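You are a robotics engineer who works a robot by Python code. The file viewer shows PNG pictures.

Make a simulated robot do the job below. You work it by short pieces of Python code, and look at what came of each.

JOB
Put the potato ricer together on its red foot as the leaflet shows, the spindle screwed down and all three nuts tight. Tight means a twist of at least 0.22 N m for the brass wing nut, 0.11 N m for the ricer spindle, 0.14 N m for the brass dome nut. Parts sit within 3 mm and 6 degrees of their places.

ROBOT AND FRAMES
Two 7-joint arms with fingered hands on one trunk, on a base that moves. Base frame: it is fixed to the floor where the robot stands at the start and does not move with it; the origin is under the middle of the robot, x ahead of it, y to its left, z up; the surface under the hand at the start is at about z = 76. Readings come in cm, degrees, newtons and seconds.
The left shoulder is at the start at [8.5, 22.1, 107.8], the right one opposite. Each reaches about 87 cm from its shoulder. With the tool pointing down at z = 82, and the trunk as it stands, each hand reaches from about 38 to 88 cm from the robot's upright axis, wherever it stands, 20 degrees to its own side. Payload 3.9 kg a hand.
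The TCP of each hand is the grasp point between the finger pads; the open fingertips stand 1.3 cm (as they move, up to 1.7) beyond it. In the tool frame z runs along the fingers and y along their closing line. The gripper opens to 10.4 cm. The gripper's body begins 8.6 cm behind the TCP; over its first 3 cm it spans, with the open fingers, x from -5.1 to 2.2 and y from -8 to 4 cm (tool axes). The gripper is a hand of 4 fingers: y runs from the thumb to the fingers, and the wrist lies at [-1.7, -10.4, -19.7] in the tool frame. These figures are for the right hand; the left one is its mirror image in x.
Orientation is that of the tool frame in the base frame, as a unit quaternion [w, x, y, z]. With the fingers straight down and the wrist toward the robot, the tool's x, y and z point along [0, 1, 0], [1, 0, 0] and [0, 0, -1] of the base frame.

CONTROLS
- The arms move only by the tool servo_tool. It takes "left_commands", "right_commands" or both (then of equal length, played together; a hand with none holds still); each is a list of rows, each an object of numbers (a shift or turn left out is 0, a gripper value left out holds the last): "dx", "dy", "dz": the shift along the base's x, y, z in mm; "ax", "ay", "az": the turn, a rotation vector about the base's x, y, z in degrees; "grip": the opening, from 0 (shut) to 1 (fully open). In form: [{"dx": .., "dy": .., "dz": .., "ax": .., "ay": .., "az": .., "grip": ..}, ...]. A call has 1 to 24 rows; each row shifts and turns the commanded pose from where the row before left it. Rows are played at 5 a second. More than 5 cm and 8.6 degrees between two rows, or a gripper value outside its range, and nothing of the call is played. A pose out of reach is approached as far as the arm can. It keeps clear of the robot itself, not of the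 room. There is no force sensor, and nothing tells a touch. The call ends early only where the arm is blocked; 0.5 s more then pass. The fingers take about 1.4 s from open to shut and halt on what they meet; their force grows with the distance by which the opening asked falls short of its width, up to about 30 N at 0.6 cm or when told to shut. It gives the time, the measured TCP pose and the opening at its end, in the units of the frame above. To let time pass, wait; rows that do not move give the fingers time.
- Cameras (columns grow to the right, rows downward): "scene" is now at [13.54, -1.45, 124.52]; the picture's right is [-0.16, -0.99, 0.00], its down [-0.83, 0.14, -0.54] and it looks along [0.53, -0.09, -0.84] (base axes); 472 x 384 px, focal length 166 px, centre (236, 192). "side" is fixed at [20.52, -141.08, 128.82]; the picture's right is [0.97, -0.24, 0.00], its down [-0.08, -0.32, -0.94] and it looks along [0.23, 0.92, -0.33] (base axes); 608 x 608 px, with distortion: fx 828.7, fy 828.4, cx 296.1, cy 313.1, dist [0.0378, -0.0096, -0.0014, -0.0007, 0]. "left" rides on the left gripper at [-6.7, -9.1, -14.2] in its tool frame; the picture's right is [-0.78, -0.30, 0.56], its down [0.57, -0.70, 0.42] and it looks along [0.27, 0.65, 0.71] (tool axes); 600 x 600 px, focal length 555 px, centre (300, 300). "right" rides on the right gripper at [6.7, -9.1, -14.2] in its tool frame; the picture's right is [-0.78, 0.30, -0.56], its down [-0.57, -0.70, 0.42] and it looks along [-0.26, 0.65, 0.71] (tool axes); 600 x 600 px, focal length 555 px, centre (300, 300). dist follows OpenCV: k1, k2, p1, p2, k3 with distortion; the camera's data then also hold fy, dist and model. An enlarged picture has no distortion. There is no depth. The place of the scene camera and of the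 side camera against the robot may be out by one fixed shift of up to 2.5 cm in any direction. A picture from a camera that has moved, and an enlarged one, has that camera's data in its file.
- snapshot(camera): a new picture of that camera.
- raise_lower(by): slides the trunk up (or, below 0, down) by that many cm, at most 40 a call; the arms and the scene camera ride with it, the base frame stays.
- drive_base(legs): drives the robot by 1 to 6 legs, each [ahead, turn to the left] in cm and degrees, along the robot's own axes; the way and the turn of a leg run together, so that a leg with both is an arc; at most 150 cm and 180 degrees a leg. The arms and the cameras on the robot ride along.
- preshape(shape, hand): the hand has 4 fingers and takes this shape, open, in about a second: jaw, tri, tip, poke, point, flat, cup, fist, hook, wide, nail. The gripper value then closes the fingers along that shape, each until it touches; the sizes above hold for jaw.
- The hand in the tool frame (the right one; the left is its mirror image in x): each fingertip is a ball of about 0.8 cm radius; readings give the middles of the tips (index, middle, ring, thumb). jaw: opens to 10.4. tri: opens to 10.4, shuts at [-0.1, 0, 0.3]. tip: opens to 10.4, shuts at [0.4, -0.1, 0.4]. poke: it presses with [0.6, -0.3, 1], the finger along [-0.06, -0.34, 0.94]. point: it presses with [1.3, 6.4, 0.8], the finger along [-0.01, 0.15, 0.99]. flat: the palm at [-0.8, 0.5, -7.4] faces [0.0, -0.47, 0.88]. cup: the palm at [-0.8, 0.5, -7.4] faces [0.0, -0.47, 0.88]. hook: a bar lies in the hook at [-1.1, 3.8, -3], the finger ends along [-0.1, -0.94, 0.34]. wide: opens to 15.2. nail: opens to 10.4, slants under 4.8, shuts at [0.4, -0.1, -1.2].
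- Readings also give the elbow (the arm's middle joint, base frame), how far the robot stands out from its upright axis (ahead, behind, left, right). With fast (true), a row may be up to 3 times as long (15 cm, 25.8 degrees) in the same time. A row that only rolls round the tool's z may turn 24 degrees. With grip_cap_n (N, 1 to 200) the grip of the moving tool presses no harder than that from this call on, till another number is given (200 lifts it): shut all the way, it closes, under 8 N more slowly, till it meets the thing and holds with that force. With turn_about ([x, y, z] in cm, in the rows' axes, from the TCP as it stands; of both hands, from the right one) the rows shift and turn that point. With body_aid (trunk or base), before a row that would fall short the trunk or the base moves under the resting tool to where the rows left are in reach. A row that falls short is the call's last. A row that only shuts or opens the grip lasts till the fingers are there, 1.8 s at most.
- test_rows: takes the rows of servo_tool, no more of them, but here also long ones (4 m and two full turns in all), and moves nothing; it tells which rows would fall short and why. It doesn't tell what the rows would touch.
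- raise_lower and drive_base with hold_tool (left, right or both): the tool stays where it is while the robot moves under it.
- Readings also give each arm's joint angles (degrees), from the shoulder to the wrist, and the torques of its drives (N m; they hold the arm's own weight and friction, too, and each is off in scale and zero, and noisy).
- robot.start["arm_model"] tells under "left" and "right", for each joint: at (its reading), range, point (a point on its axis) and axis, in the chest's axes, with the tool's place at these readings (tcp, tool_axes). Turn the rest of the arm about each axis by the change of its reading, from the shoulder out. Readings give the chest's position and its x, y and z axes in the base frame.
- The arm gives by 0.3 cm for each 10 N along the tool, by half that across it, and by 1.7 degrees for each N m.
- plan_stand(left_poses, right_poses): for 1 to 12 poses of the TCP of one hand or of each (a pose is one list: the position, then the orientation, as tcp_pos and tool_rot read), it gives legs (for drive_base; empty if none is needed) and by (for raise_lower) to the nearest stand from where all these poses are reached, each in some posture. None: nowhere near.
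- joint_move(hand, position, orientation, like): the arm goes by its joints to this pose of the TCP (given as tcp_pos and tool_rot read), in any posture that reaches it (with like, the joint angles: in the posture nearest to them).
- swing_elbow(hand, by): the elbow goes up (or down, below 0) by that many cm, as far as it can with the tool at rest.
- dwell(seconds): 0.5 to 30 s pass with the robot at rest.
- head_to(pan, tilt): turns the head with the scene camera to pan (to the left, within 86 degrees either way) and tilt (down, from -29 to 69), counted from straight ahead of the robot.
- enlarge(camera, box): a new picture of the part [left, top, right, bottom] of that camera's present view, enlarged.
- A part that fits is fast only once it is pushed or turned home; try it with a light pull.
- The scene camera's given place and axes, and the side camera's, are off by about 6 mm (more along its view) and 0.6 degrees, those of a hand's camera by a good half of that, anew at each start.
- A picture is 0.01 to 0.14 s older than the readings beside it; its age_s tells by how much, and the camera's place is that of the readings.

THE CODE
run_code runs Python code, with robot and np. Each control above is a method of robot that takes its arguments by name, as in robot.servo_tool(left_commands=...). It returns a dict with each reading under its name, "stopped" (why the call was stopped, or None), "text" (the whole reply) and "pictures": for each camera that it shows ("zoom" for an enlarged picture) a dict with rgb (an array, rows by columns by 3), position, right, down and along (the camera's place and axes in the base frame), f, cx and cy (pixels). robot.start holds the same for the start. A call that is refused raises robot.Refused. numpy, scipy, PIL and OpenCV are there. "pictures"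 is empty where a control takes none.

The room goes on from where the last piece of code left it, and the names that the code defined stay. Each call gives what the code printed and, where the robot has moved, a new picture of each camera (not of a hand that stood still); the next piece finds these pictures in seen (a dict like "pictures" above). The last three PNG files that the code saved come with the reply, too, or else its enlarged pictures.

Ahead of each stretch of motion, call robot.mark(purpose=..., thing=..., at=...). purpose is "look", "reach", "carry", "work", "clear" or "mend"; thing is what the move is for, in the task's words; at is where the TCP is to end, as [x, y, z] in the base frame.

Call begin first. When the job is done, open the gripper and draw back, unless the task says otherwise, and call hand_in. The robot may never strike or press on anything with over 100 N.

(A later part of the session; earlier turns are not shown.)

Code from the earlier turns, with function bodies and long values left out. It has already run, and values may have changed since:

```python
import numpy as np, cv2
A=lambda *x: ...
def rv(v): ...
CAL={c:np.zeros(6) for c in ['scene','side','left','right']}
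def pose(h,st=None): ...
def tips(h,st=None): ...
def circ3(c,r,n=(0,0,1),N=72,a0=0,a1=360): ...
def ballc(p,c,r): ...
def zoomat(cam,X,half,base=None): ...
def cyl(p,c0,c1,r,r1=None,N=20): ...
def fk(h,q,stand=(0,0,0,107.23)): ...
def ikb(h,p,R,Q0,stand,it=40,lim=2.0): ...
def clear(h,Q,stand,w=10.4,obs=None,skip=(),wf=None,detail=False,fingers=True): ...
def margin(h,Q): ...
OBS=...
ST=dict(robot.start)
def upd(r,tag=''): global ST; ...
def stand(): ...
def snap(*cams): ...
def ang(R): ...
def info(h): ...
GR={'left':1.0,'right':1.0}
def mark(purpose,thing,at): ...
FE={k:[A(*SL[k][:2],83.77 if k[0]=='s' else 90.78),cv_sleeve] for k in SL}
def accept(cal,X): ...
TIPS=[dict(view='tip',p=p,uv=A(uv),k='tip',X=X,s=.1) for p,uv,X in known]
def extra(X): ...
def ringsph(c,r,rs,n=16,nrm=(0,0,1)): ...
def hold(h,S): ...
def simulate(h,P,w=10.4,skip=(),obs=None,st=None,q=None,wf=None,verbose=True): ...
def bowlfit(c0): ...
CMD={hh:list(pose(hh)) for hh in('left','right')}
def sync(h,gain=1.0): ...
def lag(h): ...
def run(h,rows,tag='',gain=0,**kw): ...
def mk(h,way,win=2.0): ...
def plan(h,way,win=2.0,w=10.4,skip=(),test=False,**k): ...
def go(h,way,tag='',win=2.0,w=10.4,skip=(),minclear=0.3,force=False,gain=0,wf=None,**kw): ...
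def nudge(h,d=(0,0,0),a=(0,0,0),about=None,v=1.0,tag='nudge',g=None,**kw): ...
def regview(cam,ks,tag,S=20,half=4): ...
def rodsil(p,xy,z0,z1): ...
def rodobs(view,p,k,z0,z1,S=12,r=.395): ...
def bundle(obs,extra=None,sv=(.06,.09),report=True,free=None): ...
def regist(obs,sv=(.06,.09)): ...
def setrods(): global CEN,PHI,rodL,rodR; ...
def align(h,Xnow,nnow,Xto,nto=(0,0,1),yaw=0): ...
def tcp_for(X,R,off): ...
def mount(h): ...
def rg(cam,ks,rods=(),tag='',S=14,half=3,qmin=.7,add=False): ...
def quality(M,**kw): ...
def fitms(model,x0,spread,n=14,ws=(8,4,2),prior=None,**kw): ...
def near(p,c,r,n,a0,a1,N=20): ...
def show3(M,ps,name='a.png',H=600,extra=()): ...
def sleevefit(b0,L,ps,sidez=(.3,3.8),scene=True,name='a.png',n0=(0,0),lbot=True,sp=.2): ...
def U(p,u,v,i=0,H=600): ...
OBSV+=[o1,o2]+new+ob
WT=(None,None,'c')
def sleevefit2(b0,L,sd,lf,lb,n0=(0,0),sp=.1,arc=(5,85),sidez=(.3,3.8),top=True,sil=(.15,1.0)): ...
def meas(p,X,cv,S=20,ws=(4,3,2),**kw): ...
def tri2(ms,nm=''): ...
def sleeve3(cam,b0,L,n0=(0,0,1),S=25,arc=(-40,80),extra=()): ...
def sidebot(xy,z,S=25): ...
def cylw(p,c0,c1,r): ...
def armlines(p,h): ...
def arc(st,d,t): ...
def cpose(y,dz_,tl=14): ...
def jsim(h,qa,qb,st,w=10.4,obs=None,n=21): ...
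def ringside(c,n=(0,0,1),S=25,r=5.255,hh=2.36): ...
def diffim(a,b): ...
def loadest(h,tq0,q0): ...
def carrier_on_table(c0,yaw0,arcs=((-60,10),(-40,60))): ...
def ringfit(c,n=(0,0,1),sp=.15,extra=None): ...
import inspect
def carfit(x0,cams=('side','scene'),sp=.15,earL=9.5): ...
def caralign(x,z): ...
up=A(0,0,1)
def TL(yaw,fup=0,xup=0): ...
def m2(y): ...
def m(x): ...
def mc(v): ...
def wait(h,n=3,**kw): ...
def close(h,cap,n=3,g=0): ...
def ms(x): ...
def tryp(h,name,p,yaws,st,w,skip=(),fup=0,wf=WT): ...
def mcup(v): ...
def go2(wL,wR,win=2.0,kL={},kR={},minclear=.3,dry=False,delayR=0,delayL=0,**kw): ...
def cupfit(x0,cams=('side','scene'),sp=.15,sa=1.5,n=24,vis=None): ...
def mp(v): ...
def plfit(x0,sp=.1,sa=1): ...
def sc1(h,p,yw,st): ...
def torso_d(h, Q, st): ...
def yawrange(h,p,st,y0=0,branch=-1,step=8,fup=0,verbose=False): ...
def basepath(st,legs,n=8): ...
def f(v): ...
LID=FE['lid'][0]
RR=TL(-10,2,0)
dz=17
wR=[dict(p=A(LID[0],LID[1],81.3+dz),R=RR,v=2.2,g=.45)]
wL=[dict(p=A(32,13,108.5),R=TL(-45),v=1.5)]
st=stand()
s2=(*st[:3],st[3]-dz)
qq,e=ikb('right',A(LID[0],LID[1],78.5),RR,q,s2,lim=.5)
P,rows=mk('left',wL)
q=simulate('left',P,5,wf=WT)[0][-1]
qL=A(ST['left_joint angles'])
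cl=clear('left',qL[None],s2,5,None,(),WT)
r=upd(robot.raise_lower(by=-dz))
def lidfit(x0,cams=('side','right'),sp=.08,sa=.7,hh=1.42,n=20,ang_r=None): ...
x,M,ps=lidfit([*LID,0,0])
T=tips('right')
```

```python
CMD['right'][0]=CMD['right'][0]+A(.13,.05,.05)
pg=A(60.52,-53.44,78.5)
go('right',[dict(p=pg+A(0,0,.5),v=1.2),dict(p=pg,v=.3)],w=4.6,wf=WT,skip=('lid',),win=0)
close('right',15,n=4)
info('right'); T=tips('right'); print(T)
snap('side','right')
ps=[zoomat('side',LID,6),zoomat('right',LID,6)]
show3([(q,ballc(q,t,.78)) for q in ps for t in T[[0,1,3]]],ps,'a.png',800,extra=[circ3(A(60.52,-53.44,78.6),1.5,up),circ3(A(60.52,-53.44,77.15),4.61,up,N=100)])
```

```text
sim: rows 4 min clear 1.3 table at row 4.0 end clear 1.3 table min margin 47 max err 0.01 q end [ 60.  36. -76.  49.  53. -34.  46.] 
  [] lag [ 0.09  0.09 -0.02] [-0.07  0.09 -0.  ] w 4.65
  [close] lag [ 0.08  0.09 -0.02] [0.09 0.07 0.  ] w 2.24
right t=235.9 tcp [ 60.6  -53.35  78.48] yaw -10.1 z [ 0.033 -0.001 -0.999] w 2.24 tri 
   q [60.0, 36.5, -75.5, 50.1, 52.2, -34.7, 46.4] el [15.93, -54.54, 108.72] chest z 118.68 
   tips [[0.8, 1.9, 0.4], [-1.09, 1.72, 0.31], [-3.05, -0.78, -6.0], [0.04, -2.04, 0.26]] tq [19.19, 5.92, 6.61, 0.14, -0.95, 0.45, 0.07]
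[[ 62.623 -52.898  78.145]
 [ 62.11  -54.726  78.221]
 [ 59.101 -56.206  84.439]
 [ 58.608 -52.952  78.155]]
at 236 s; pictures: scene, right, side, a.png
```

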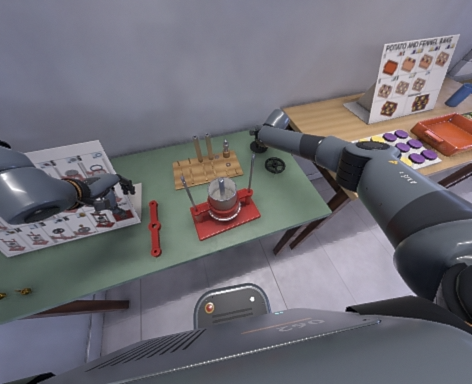

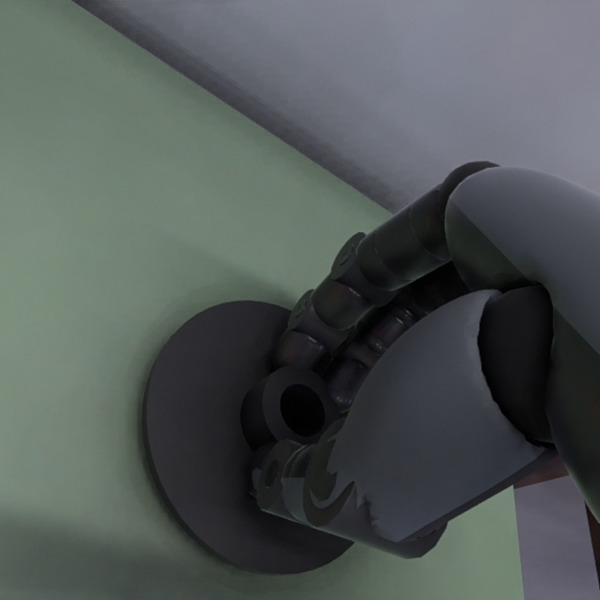

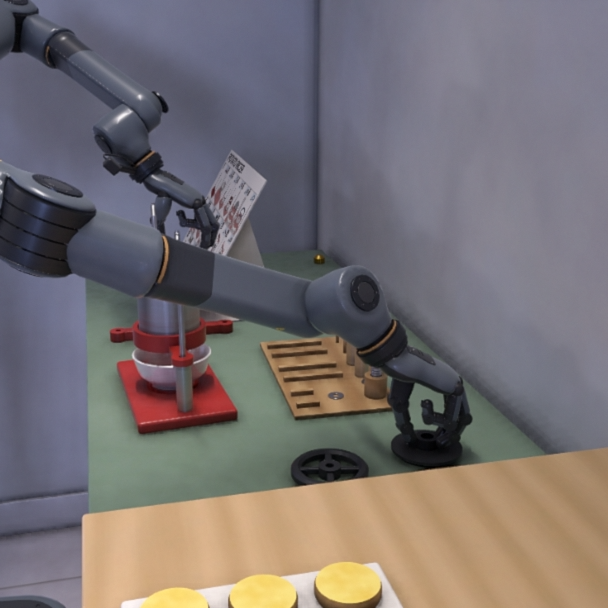

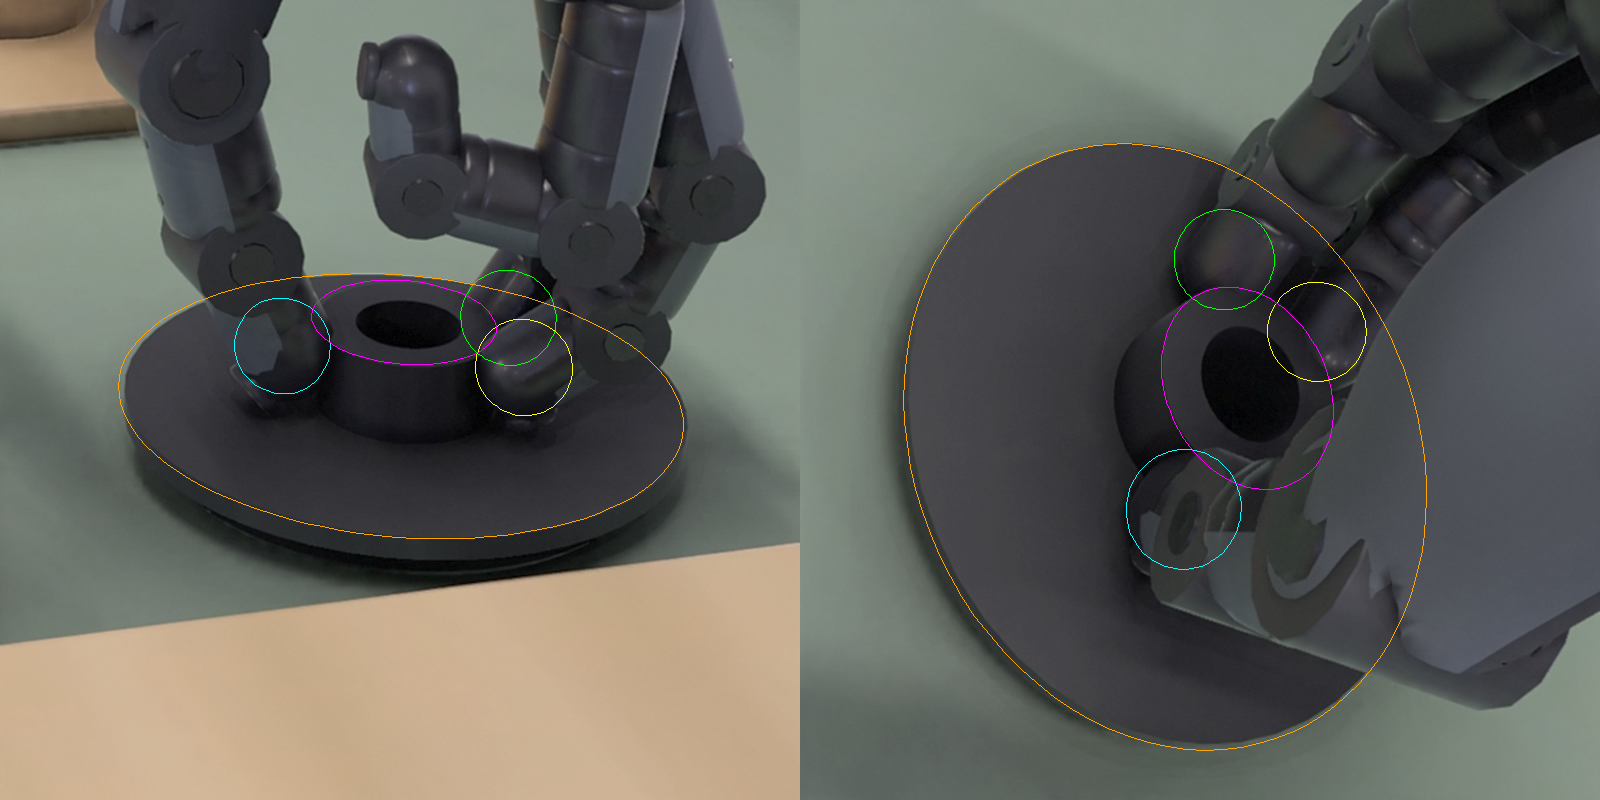

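```python
import inspect
OBS.pop('lid')
mark('carry','black lid',[30.6,-27.04,100.7])
p,R=CMD['right']
r=run('right',[dict(dz=3),dict(dz=7),dict(dz=10)],'lift lid')
snap('side','right','scene')
x,M,ps=lidfit([60.6,-53.4,79.15,0,0],('side','right'))
show3(M,ps); print(pose('right')[0])
```

```text
[lift lid] lag [-0.07 -0.01 -0.1 ] [0. 0. 0.] w 2.2
  fit [ 60.499 -53.531  79.143  -0.928   0.585] q ['0.42', '0.42', '0.42', '0.42']
[ 60.45 -53.45  80.4 ]
at 237 s; pictures: scene, right, side, a.png
```

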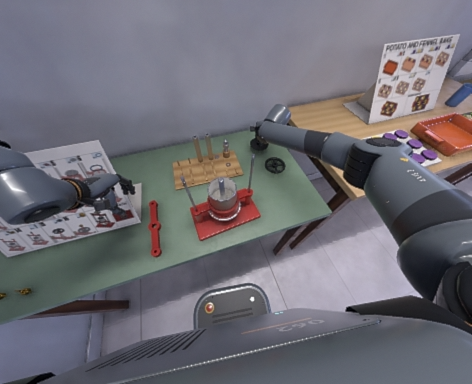

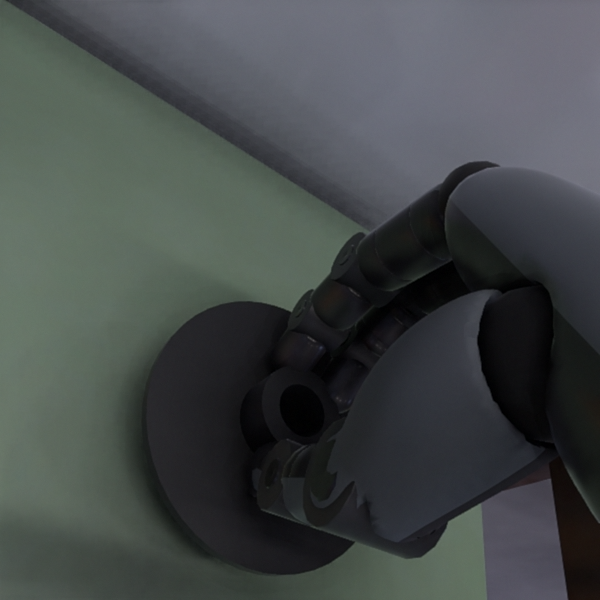

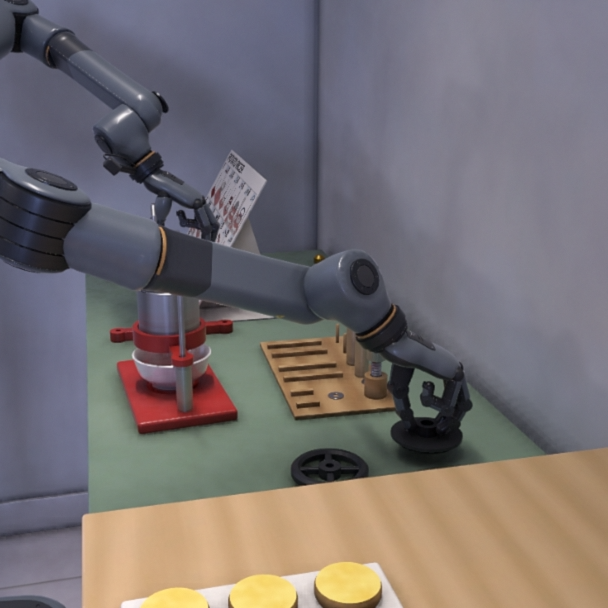

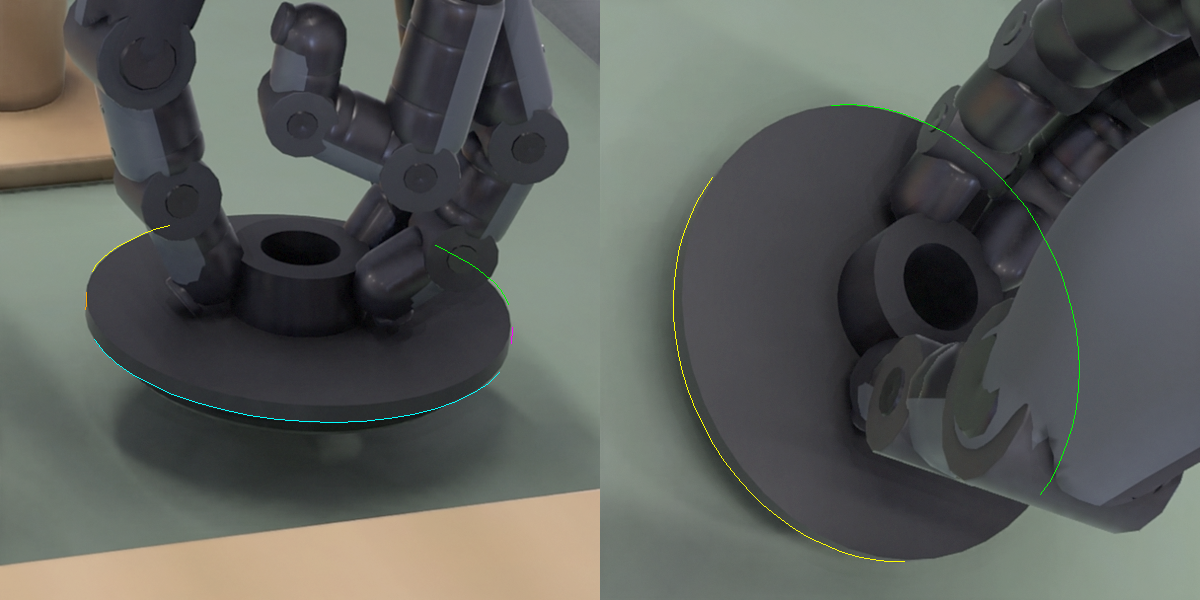

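```python
c=A(60.5,-53.5,79.0)
hold('right',np.r_[ringsph(c,4.4,.3,24),ringsph(c-A(0,0,.65),3.7,.3,16)])
r=upd(robot.raise_lower(by=17),'trunk'); sync('left'); sync('right')
print(CMD['right'][0],ST['right_joints'] if 'right_joints' in ST else list(ST.keys()))
print(stand())
p,R=CMD['right']
for yaw in (-10,0,15):
    print(yaw)
    way=[dict(p=p+A(-2,1.5,3.5),R=R),dict(p=A(46,-36,102.0),R=TL(yaw*.5-5,2,0)),dict(p=A(38,-27.3,102),R=TL(yaw,2,0)),dict(p=A(30.6,-27.04,100.9),R=TL(yaw,2,0),v=2)]
    plan('right',way,w=2.3,wf=WT)
```

```text
[ 60.55 -53.55  97.25] ['stopped', 'text', 'time', 'left_tcp_pos', 'left_tool_rot', 'left_width', 'left_shape', 'left_fingertips', 'left_joint angles', 'left_joint torques', 'left_elbow', 'right_tcp_pos', 'right_tool_rot', 'right_width', 'right_shape', 'right_fingertips', 'right_joint angles', 'right_joint torques', 'right_elbow', 'trunk travel left (down, up)', 'robot x, y, heading', 'stands out', 'chest position', 'chest axes', 'head pan, tilt', 'pictures', 'arm_model', "left joints allow a turn about the tool's z of", 'taken', "right joints allow a turn about the tool's z of"]
(-12.55, -17.17, np.float64(-8.563631200074916), 135.67)
-10
sim: rows 15 min clear 2.4 stem at row 14.0 end clear 2.4 stem min margin 15 max err 0.01 q end [ 46.  48. -83. 129.  10. -87.  98.]  held: stem 1.4@12.5, rodR 4.3@14.0, rodL 4.5@15.0
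0
sim: rows 15 min clear 2.4 stem at row 14.0 end clear 2.4 stem min margin 13 max err 0.00 q end [ 45.  52. -83. 131.  10. -78.  89.]  held: stem 1.4@12.5, rodR 4.3@13.5, rodL 4.5@15.0
15
sim: rows 15 min clear 2.4 stem at row 14.0 end clear 2.4 stem min margin 12 max err 0.00 q end [ 45.  57. -82. 132.  12. -64.  76.]  held: stem 1.4@12.5, rodR 4.3@13.5, rodL 4.5@15.0
at 240 s; pictures: scene, right, left, side
```

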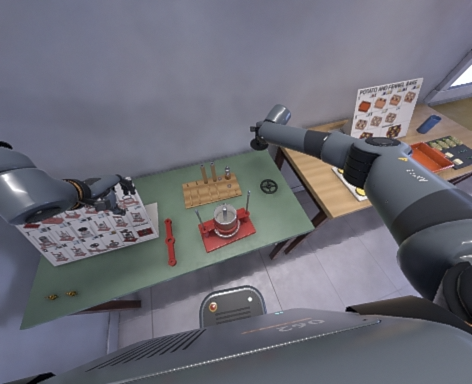

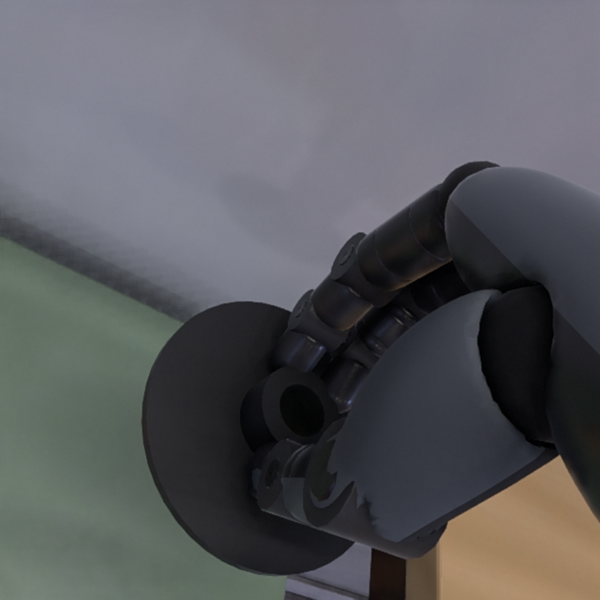

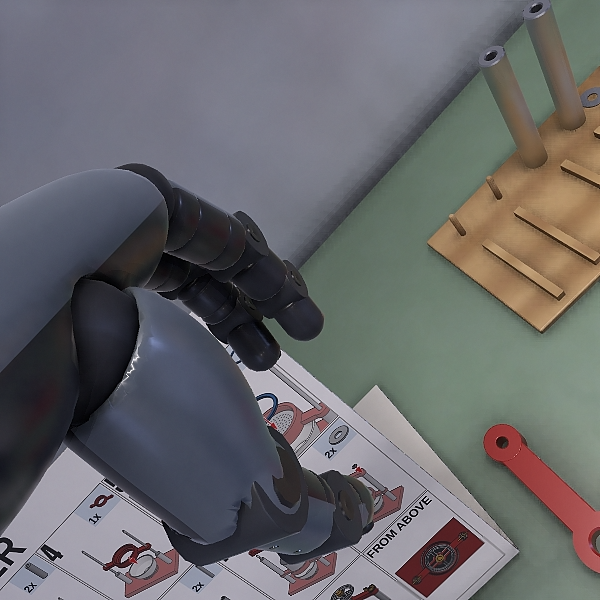

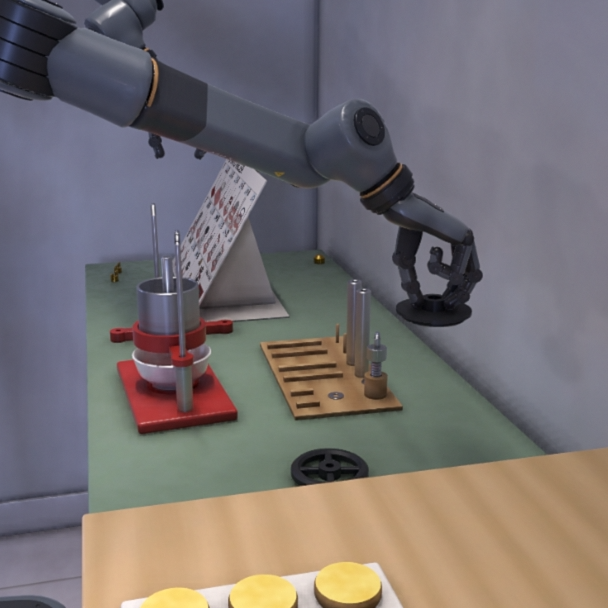

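```python
way=[dict(p=p+A(-3,2.2,2.5),R=R),dict(p=A(46,-36,101.6),R=R),dict(p=A(38,-27.8,101.6),R=R),dict(p=A(30.6,-27.04,100.7),R=R,v=2)]
go('right',way,'lid over stem',w=2.3,wf=WT)
snap('side','right','scene')
rg('right',[],rods=[('rodL',90,102),('rodR',90,102)],tag='lid over') if False else None
x,M,ps=lidfit([30.55,-27.04,99.45,0,0],('side','right'))
show3(M,ps,extra=[circ3(A(30.6,-27.04,97.52),.785),circ3(A(30.5,-27.04,93.36),4.412)]); print(pose('right')[0])
```

```text
sim: rows 15 min clear 2.2 stem at row 14.0 end clear 2.3 stem min margin 15 max err 0.01 q end [ 45.  48. -83. 129.  10. -87.  98.]  held: stem 1.2@12.5, rodR 4.2@13.5, rodL 4.5@15.0
  [lid over stem] lag [-0.25  0.1   0.09] [ 0.07 -0.09  0.  ] w 2.1
  fit [ 30.571 -26.926  99.473  -1.332  -0.036] q ['0.37', '0.37', '0.37', '0.37']
[ 30.35 -26.94 100.79]
at 243 s; pictures: scene, right, side, a.png
```

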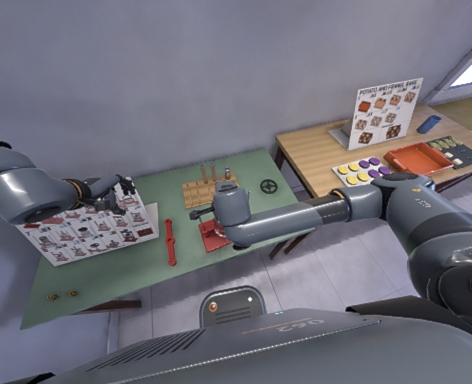

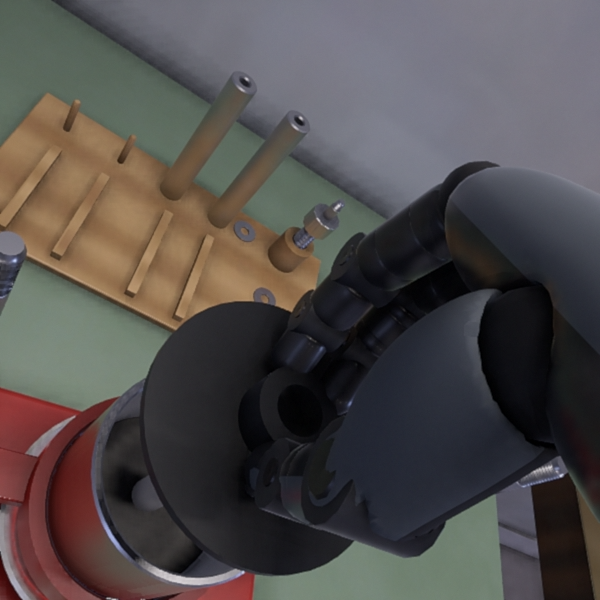

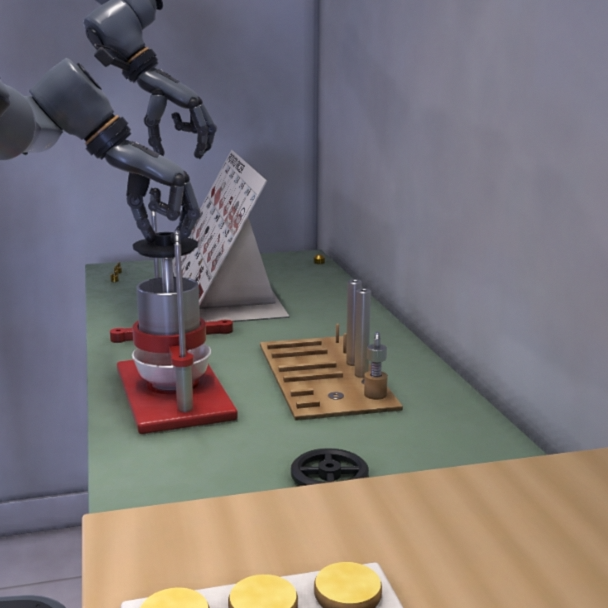

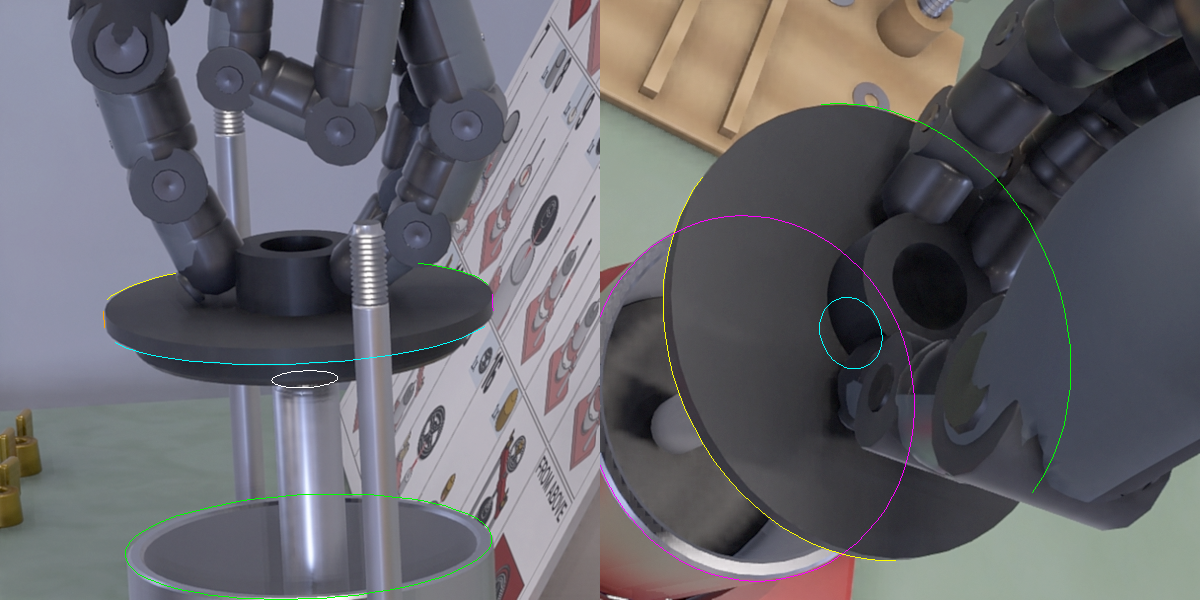

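```python
ob=rg('right',['l1','l2','w1','w2'],rods=[('rodL',100,103)],tag='lid over')
x,M,ps=lidfit([30.55,-27.0,99.45,-1,0],('side','right'))
zr=zoomat('right',[30.5,-27.04,94],7); zs=zoomat('side',[30.5,-27.04,96],5.5)
def mc(v):
    c=A(v[0],v[1],93.36)
    return [(zr,near(zr,c,4.412,up,-60,70,30)),(zr,near(zr,c,4.036,up,-60,70,30)),(zs,near(zs,c,4.412,up,-80,80,30)),(zs,near(zs,c,4.412,up,100,260,30))]
xc=fitms(mc,[30.5,-27.04],[.05,.05],n=8)
def ms(v):
    return [(zs,L) for L in cyl(zs,A(v[0],v[1],94.5),A(v[0],v[1],97.2),.785)]
xs=fitms(lambda v:ms([v[0],-27.04]),[30.6],[.05],n=6)
show3(M+mc(xc)+ms([xs[0],-27.04]),[zs,zr,ps[1]])
```

```text
right l1 [0.04 0.02 0.06] q0.6; l2 [0.05 0.02 0.07] q0.5; w1 [0.06 0.02 0.05] q1.0; w2 [0.05 0.   0.04] q0.9; rodL [-0.    0.04  0.  ] q0.4;
  view right [-0.01   0.022  0.005 -0.05  -0.017 -0.004] worst 0.3 sigma
  fit [ 30.539 -26.92   99.476  -1.288  -0.216] q ['0.39', '0.39', '0.39', '0.39']
  fit [ 30.441 -27.001] q ['0.27', '0.27', '0.27', '0.27']
  fit [30.654] q ['0.50', '0.50', '0.50', '0.50']
at 243 s; pictures: a.png
```

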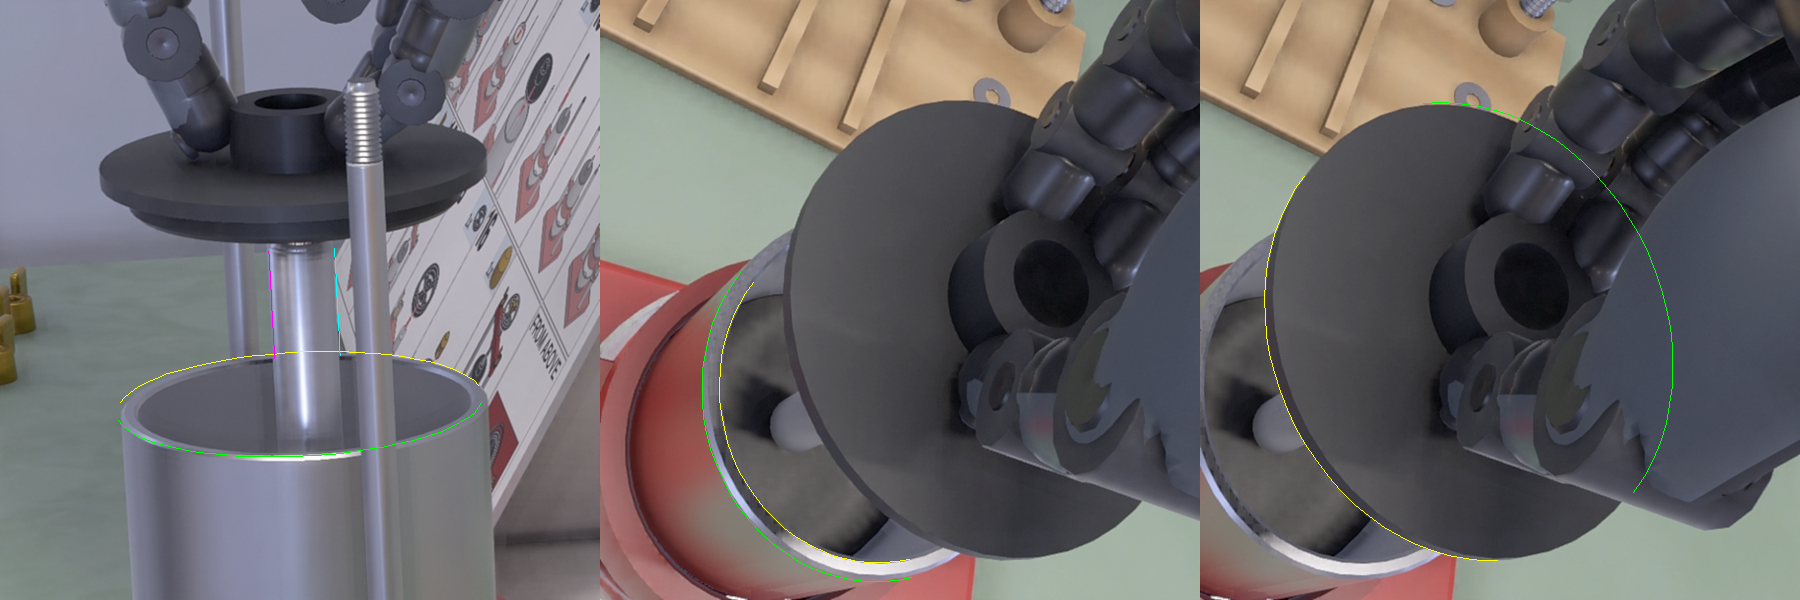

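```python
nn=rv(A(x[3],x[4],0))@up
p1,R1=align('right',x[:3],nn,A(30.60,-27.02,99.15))
print(p1-CMD['right'][0])
mark('carry','black lid',[30.55,-27.1,95.0])
way=[dict(p=p1,R=R1,v=1.5),dict(p=p1-A(0,0,2.6),R=R1,v=2.5)]
go('right',way,'lid on stem',w=2.3,wf=WT,skip=('stem',),win=.5)
snap('side','right')
x2,M,ps=lidfit([30.6,-27.02,96.55,0,0],('side','right'))
show3(M,ps,extra=[circ3(A(30.5,-27.04,93.36),4.412)]); print(pose('right')[0],CMD['right'][0])
```

```text
[ 0.066 -0.127 -0.329]
sim: rows 2 min clear 3.2 cyl at row 2.0 end clear 3.2 cyl min margin 16 max err 0.00 q end [ 43.  47. -85. 125.   7. -82.  99.]  held: cyl 2.0@2.0, stem 2.4@1.0, rodR 4.3@1.0
  [lid on stem] lag [-0.14  0.02  0.12] [-0.05 -0.08 -0.07] w 2.08
  fit [ 30.539 -27.036  96.594   0.131  -0.288] q ['0.41', '0.41', '0.41', '0.38']
[ 30.53 -27.15  97.89] [ 30.666 -27.167  97.771]
at 244 s; pictures: scene, right, side, a.png
```

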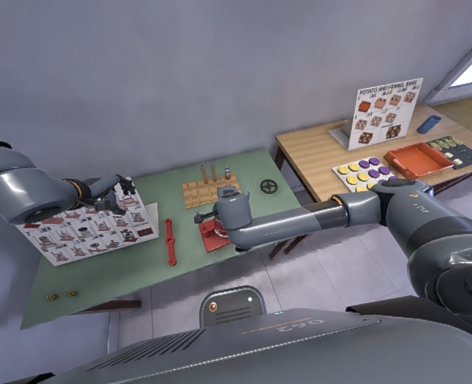

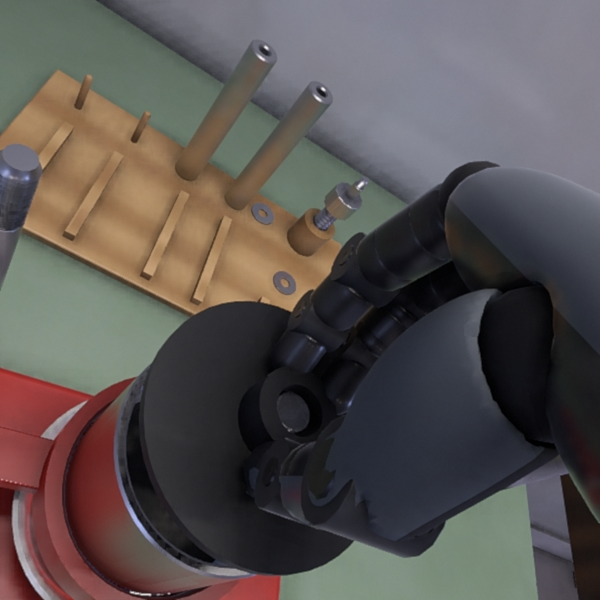

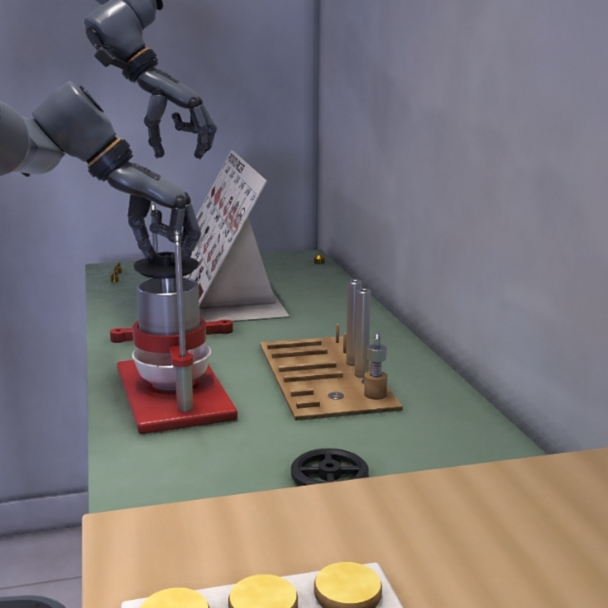

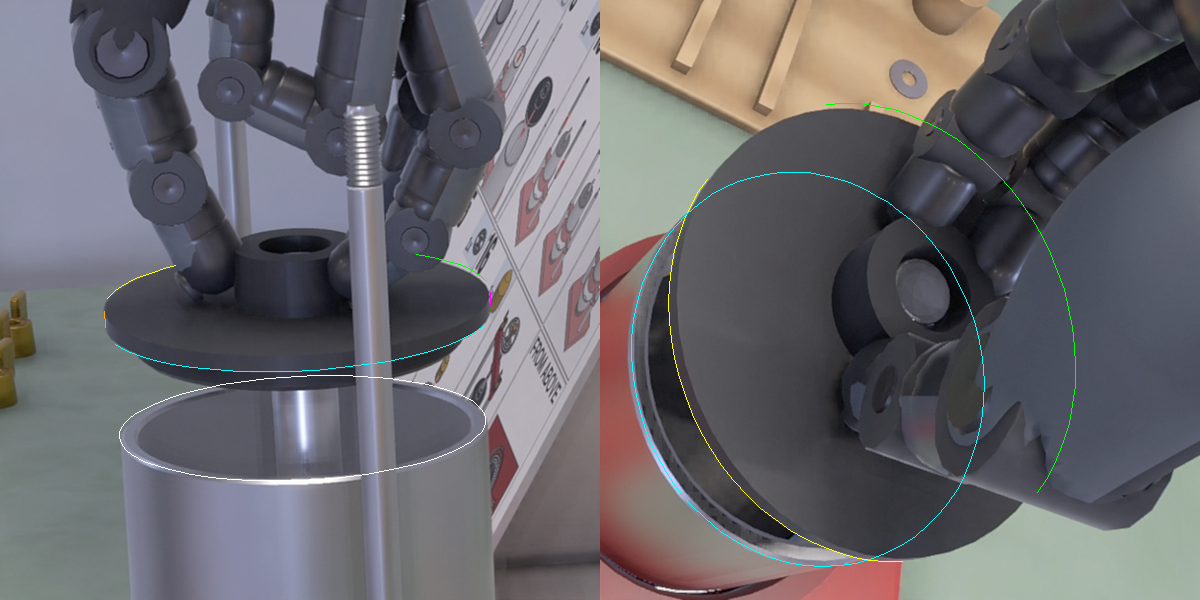

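```python
p,R=CMD['right']
r=run('right',[dict(dz=-10,dx=-.2),dict(dz=-8,dx=-.2),dict(dz=-5),dict(dz=-3.5),dict(dz=-2.5)],'lid down')
snap('side','right')
x3,M,ps=lidfit([30.52,-27.03,93.8,0,0],('side','right'))
show3(M,ps); print(pose('right')[0],CMD['right'][0])
```

```text
[lid down] lag [-0.11  0.15  0.25] [ 0.02 -0.17  0.02] w 2.12
  fit [ 30.592 -26.978  93.766  -0.293   0.794] q ['0.44', '0.44', '0.44', '0.44']
[ 30.52 -27.02  95.12] [ 30.626 -27.167  94.871]
at 245 s; pictures: scene, right, side, a.png
```

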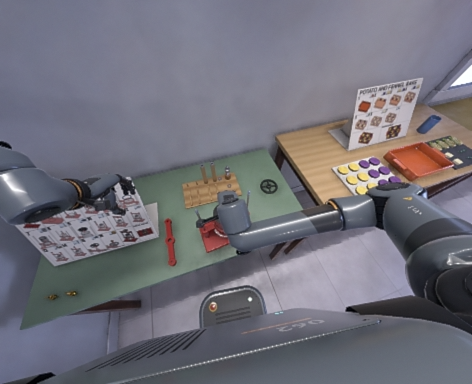

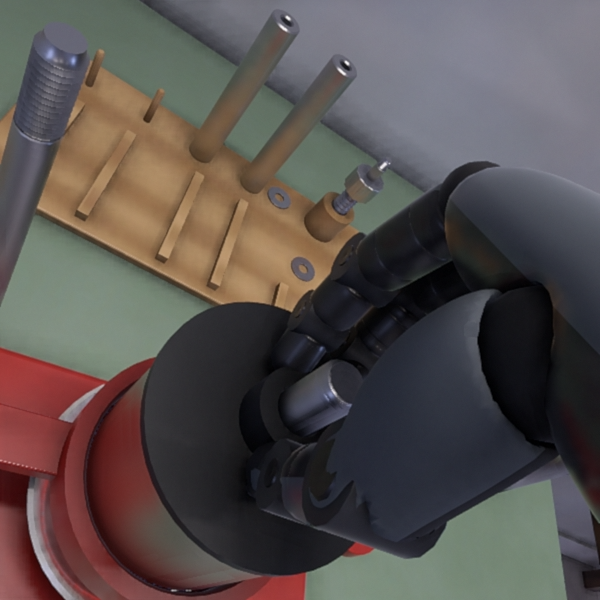

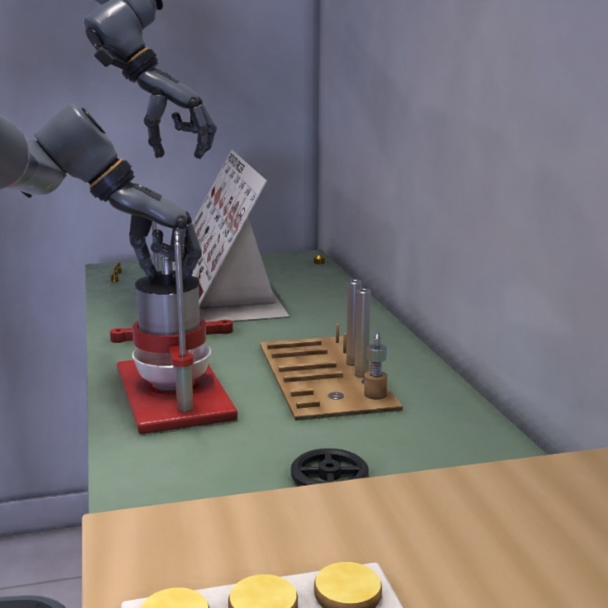

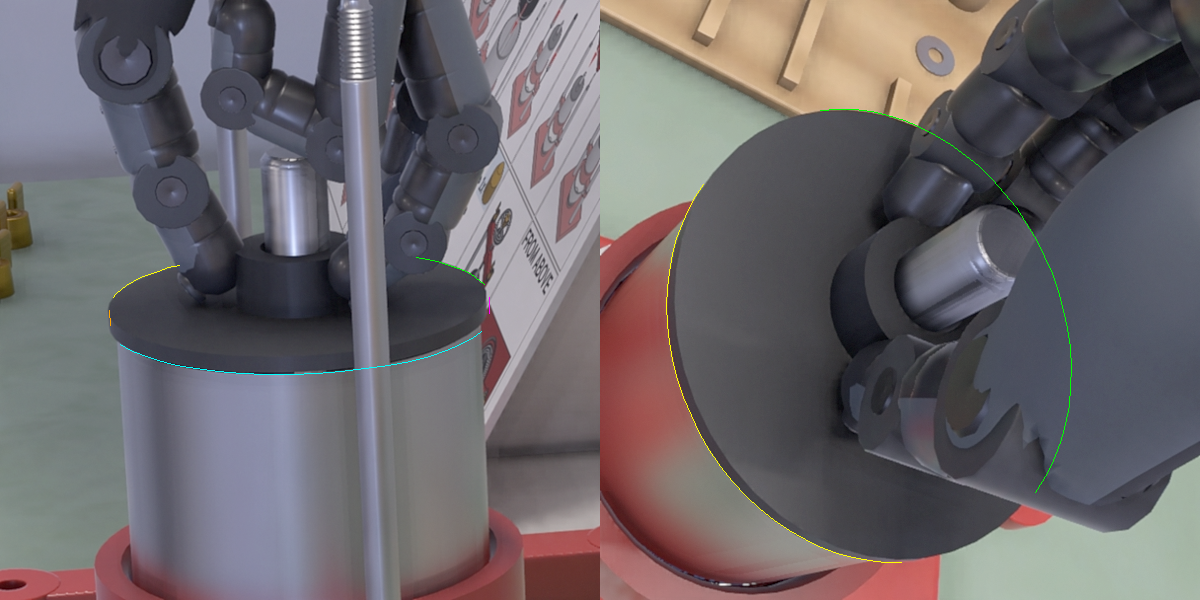

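```python
OBS['lid']=('c',30.53,-27.03,93.3,93.8,4.62); OBS['hub']=('c',30.53,-27.03,93.3,95.2,1.5)
st=stand(); q0=np.array(ST['right_joint angles'],float); print(q0)
def reach(h,p,R,st,q0,w=2.2,skip=(),wf=WT,n=6):
    # follow from present posture by interpolation
    p0,R0=fk(h,q0,st)[:2]; q=np.array(q0,float); a=ang(R@R0.T)
    for k in range(1,13):
        qq,e=ikb(h,p0+(A(*p)-p0)*k/12,rv(a*k/12)@R0,q,st,lim=.5); q=qq[0]
    c,kk=clear(h,[q],st,w,None,skip,wf)
    return q,e[0],c[0],kk[0],margin(h,[q]).min()
for tz in (124,128,132,135.7,140,147):
    s=(st[0],st[1],st[2],tz); print('trunk',tz)
    for nm,pp,ys in(('l2',(59.77,-28.7,88.9),(-20,0,20,40)),('l1',(59.94,-23.69,88.9),(-20,0,20,40)),('R hi',(31.36,-36.52,116.2),(-30,0,30,60,90)),('L hi',(29.78,-17.56,116.2),(-30,0,30,60,90))):
        print('  ',nm,' '.join('y%d:e%.1f m%.0f c%.1f |'%(y,*(lambda t:(t[1],t[4],t[2]))(reach('right',pp,TL(y,2,0),s,q0,skip=('l1','l2')))) for y in ys))
```

```text
[ 41.4  45.5 -86.8 121.7   3.6 -80.2 100.4]
trunk 124
   l2 y-20:e0.0 m40 c2.0 | y0:e0.0 m47 c2.5 | y20:e0.0 m51 c4.8 | y40:e0.0 m48 c4.3 |
   l1 y-20:e0.0 m32 c3.2 | y0:e0.0 m40 c2.8 | y20:e0.0 m44 c4.2 | y40:e0.0 m42 c5.8 |
   R hi y-30:e0.0 m0 c11.6 | y0:e0.0 m0 c11.6 | y30:e0.0 m4 c11.6 | y60:e0.0 m13 c11.6 | y90:e0.0 m26 c11.6 |
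   L hi y-30:e0.0 m0 c8.8 | y0:e0.0 m0 c9.2 | y30:e0.0 m6 c11.6 | y60:e0.0 m11 c11.6 | y90:e0.0 m23 c11.6 |
trunk 128
   l2 y-20:e0.0 m36 c3.2 | y0:e0.0 m44 c3.3 | y20:e0.0 m47 c4.9 | y40:e0.0 m41 c4.3 |
   l1 y-20:e0.0 m27 c5.4 | y0:e0.0 m35 c4.2 | y20:e0.0 m39 c5.4 | y40:e0.0 m35 c5.8 |
   R hi y-30:e0.4 m0 c11.7 | y0:e0.0 m0 c11.6 | y30:e0.0 m3 c11.6 | y60:e0.0 m10 c11.6 | y90:e0.0 m25 c11.6 |
   L hi y-30:e0.0 m0 c8.8 | y0:e0.0 m3 c9.2 | y30:e0.0 m5 c11.6 | y60:e0.0 m9 c11.6 | y90:e0.0 m21 c11.6 |
trunk 132
   l2 y-20:e0.0 m30 c4.0 | y0:e0.0 m38 c4.2 | y20:e0.0 m41 c4.9 | y40:e0.1 m19 c4.4 |
   l1 y-20:e0.0 m15 c5.8 | y0:e0.0 m29 c5.8 | y20:e0.0 m32 c5.8 | y40:e0.9 m24 c5.6 |
   R hi y-30:e0.1 m0 c11.6 | y0:e0.0 m0 c11.6 | y30:e0.0 m1 c11.6 | y60:e0.0 m9 c11.6 | y90:e0.0 m24 c11.6 |
   L hi y-30:e0.0 m0 c8.8 | y0:e0.0 m6 c9.2 | y30:e0.0 m5 c11.6 | y60:e0.0 m8 c11.6 | y90:e0.0 m20 c11.6 |
trunk 135.7
   l2 y-20:e0.0 m17 c4.0 | y0:e0.0 m30 c4.7 | y20:e0.0 m29 c4.9 | y40:e2.2 m11 c5.3 |
   l1 y-20:e1.8 m2 c5.9 | y0:e0.2 m13 c5.9 | y20:e0.5 m21 c5.8 | y40:e3.0 m29 c5.2 |
   R hi y-30:e0.0 m0 c11.6 | y0:e0.0 m0 c11.6 | y30:e0.0 m1 c11.6 | y60:e0.0 m8 c11.6 | y90:e0.0 m24 c11.6 |
   L hi y-30:e0.0 m1 c8.8 | y0:e0.0 m9 c9.2 | y30:e0.0 m5 c11.6 | y60:e0.0 m9 c11.6 | y90:e0.0 m20 c11.6 |
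trunk 140
   l2 y-20:e3.1 m0 c4.0 | y0:e1.1 m3 c4.4 | y20:e1.7 m24 c5.0 | y40:e4.9 m33 c5.5 |
   l1 y-20:e3.4 m1 c6.8 | y0:e3.8 m0 c6.2 | y20:e2.4 m22 c6.5 | y40:e5.6 m31 c5.5 |
   R hi y-30:e0.0 m3 c11.6 | y0:e0.0 m0 c11.6 | y30:e0.0 m1 c11.6 | y60:e0.0 m9 c11.6 | y90:e0.0 m25 c11.6 |
   L hi y-30:e0.0 m0 c8.8 | y0:e0.0 m12 c9.2 | y30:e0.0 m8 c11.6 | y60:e0.0 m10 c11.6 | y90:e0.0 m21 c11.6 |
trunk 147
   l2 y-20:e7.3 m0 c5.1 | y0:e6.0 m0 c5.6 | y20:e5.9 m4 c7.1 | y40:e8.4 m2 c7.3 |
   l1 y-20:e9.1 m0 c7.1 | y0:e7.7 m0 c6.9 | y20:e7.4 m0 c8.0 | y40:e8.3 m5 c8.7 |
   R hi y-30:e0.0 m9 c11.6 | y0:e0.0 m5 c11.6 | y30:e0.0 m8 c11.6 | y60:e0.0 m13 c11.6 | y90:e0.0 m28 c11.6 |
   L hi y-30:e0.0 m0 c8.6 | y0:e0.0 m17 c9.3 | y30:e0.0 m14 c11.6 | y60:e0.0 m16 c11.6 | y90:e0.0 m25 c11.6 |
at 245 s; pictures: none, as the robot has not moved
```

```python
hold('right',None)
p,R=CMD['right']
mark('clear','black lid',[30.6,-27.1,100])
run('right',[dict(grip=.4)],'open')
Rp=TL(15,2,0); L2=A(59.77,-28.70,0)
mark('reach','long sleeve',[59.77,-28.7,89.4])
way=[dict(p=p+A(0,0,5),R=R,v=3),dict(p=A(37,-27.3,103),R=R),dict(p=L2+A(0,0,104.6),R=Rp)]
go('right',way,'to l2',w=4.2,wf=WT,skip=('lid','hub','cyl'))
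r=upd(robot.raise_lower(by=-11.7),'trunk'); 
print(pose('right')[0],CMD['right'][0],stand())
CMD['right'][0]=CMD['right'][0]-A(0,0,11.7); sync('left'); print(lag('right'))
snap('side','right','scene')
```

```text
[open] lag [-0.13  0.14  0.24] [-0.13  0.01 -0.07] w 4.16
sim: rows 12 min clear 0.9 stem at row 2.5 end clear 12.2 wall min margin 17 max err 0.00 q end [ 70.  30. -76.  68.  54. -45.  41.] 
  [to l2] lag [-0.24  0.14  0.07] [ 0.26 -0.25 -0.2 ] w 4.16
[ 59.54 -28.63  93.23] [ 59.77 -28.7  104.6 ] (-12.594999999999999, -17.195, np.float64(-8.563631200074916), 124.12)
(array([-0.23,  0.07,  0.33]), array([ 0.352, -0.324, -0.042]))
at 253 s; pictures: scene, right, left, side
```

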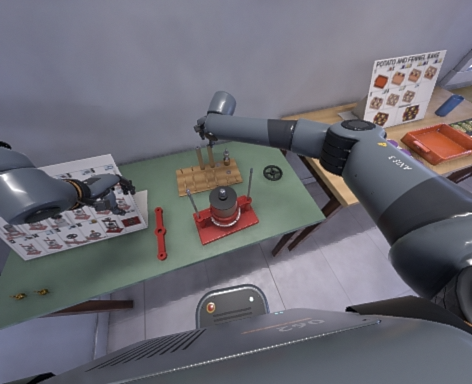

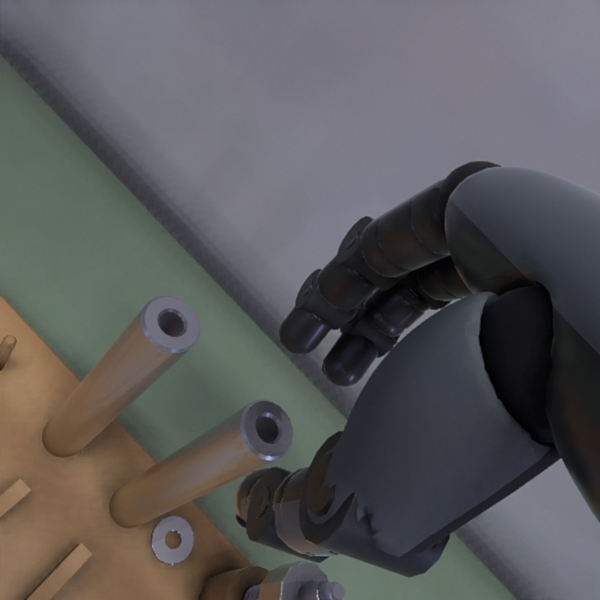

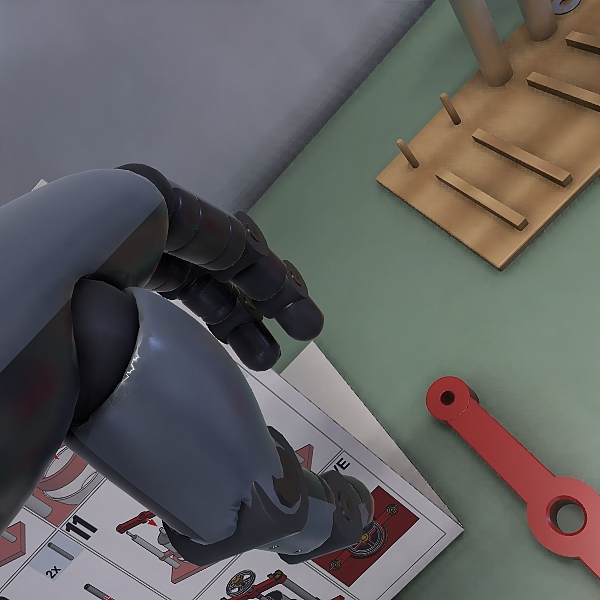

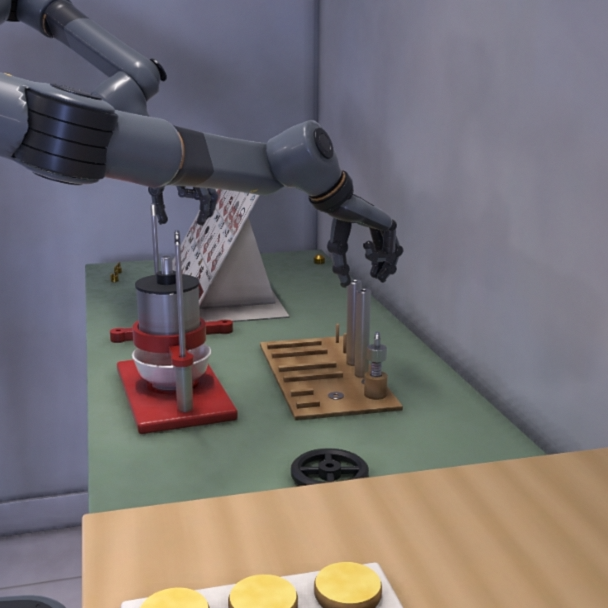

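```python
CMD['right'][0]=CMD['right'][0]+A(-.18,.1,.22)
ob=rg('right',['l1','l2','w1'],tag='over l2')
zs=zoomat('side',[59.8,-28.7,92],6); zr=zoomat('right',[59.8,-28.7,91.5],6); zl=zoomat('side',[30.5,-27,93],7)
T=tips('right'); print(T, CMD['right'][0], pose('right')[0])
M=[(z,ballc(z,t,.75)) for z in (zs,zr) for t in T]+[(z,circ3(A(59.77,-28.7,90.88),1.095)) for z in (zs,zr)]+[(zl,circ3(A(30.53,-27.03,93.77),4.61)),(zl,circ3(A(30.6,-27.03,97.52),.785))]
show3(M,[zs,zr,zl])
```

```text
right l1 [ 0.   -0.2  -0.01] q0.7; l2 [-0.01 -0.14  0.03] q0.6; w1 [ 0.04 -0.14  0.05] q1.0;
  view right [-0.076 -0.031 -0.004  0.034 -0.089  0.046] worst 0.6 sigma
[[ 62.061 -27.055  92.993]
 [ 62.569 -29.02   92.913]
 [ 59.412 -31.784  98.632]
 [ 56.704 -29.386  92.807]] [ 59.59 -28.6   93.12] [ 59.54 -28.63  93.23]
at 253 s; pictures: a.png
```

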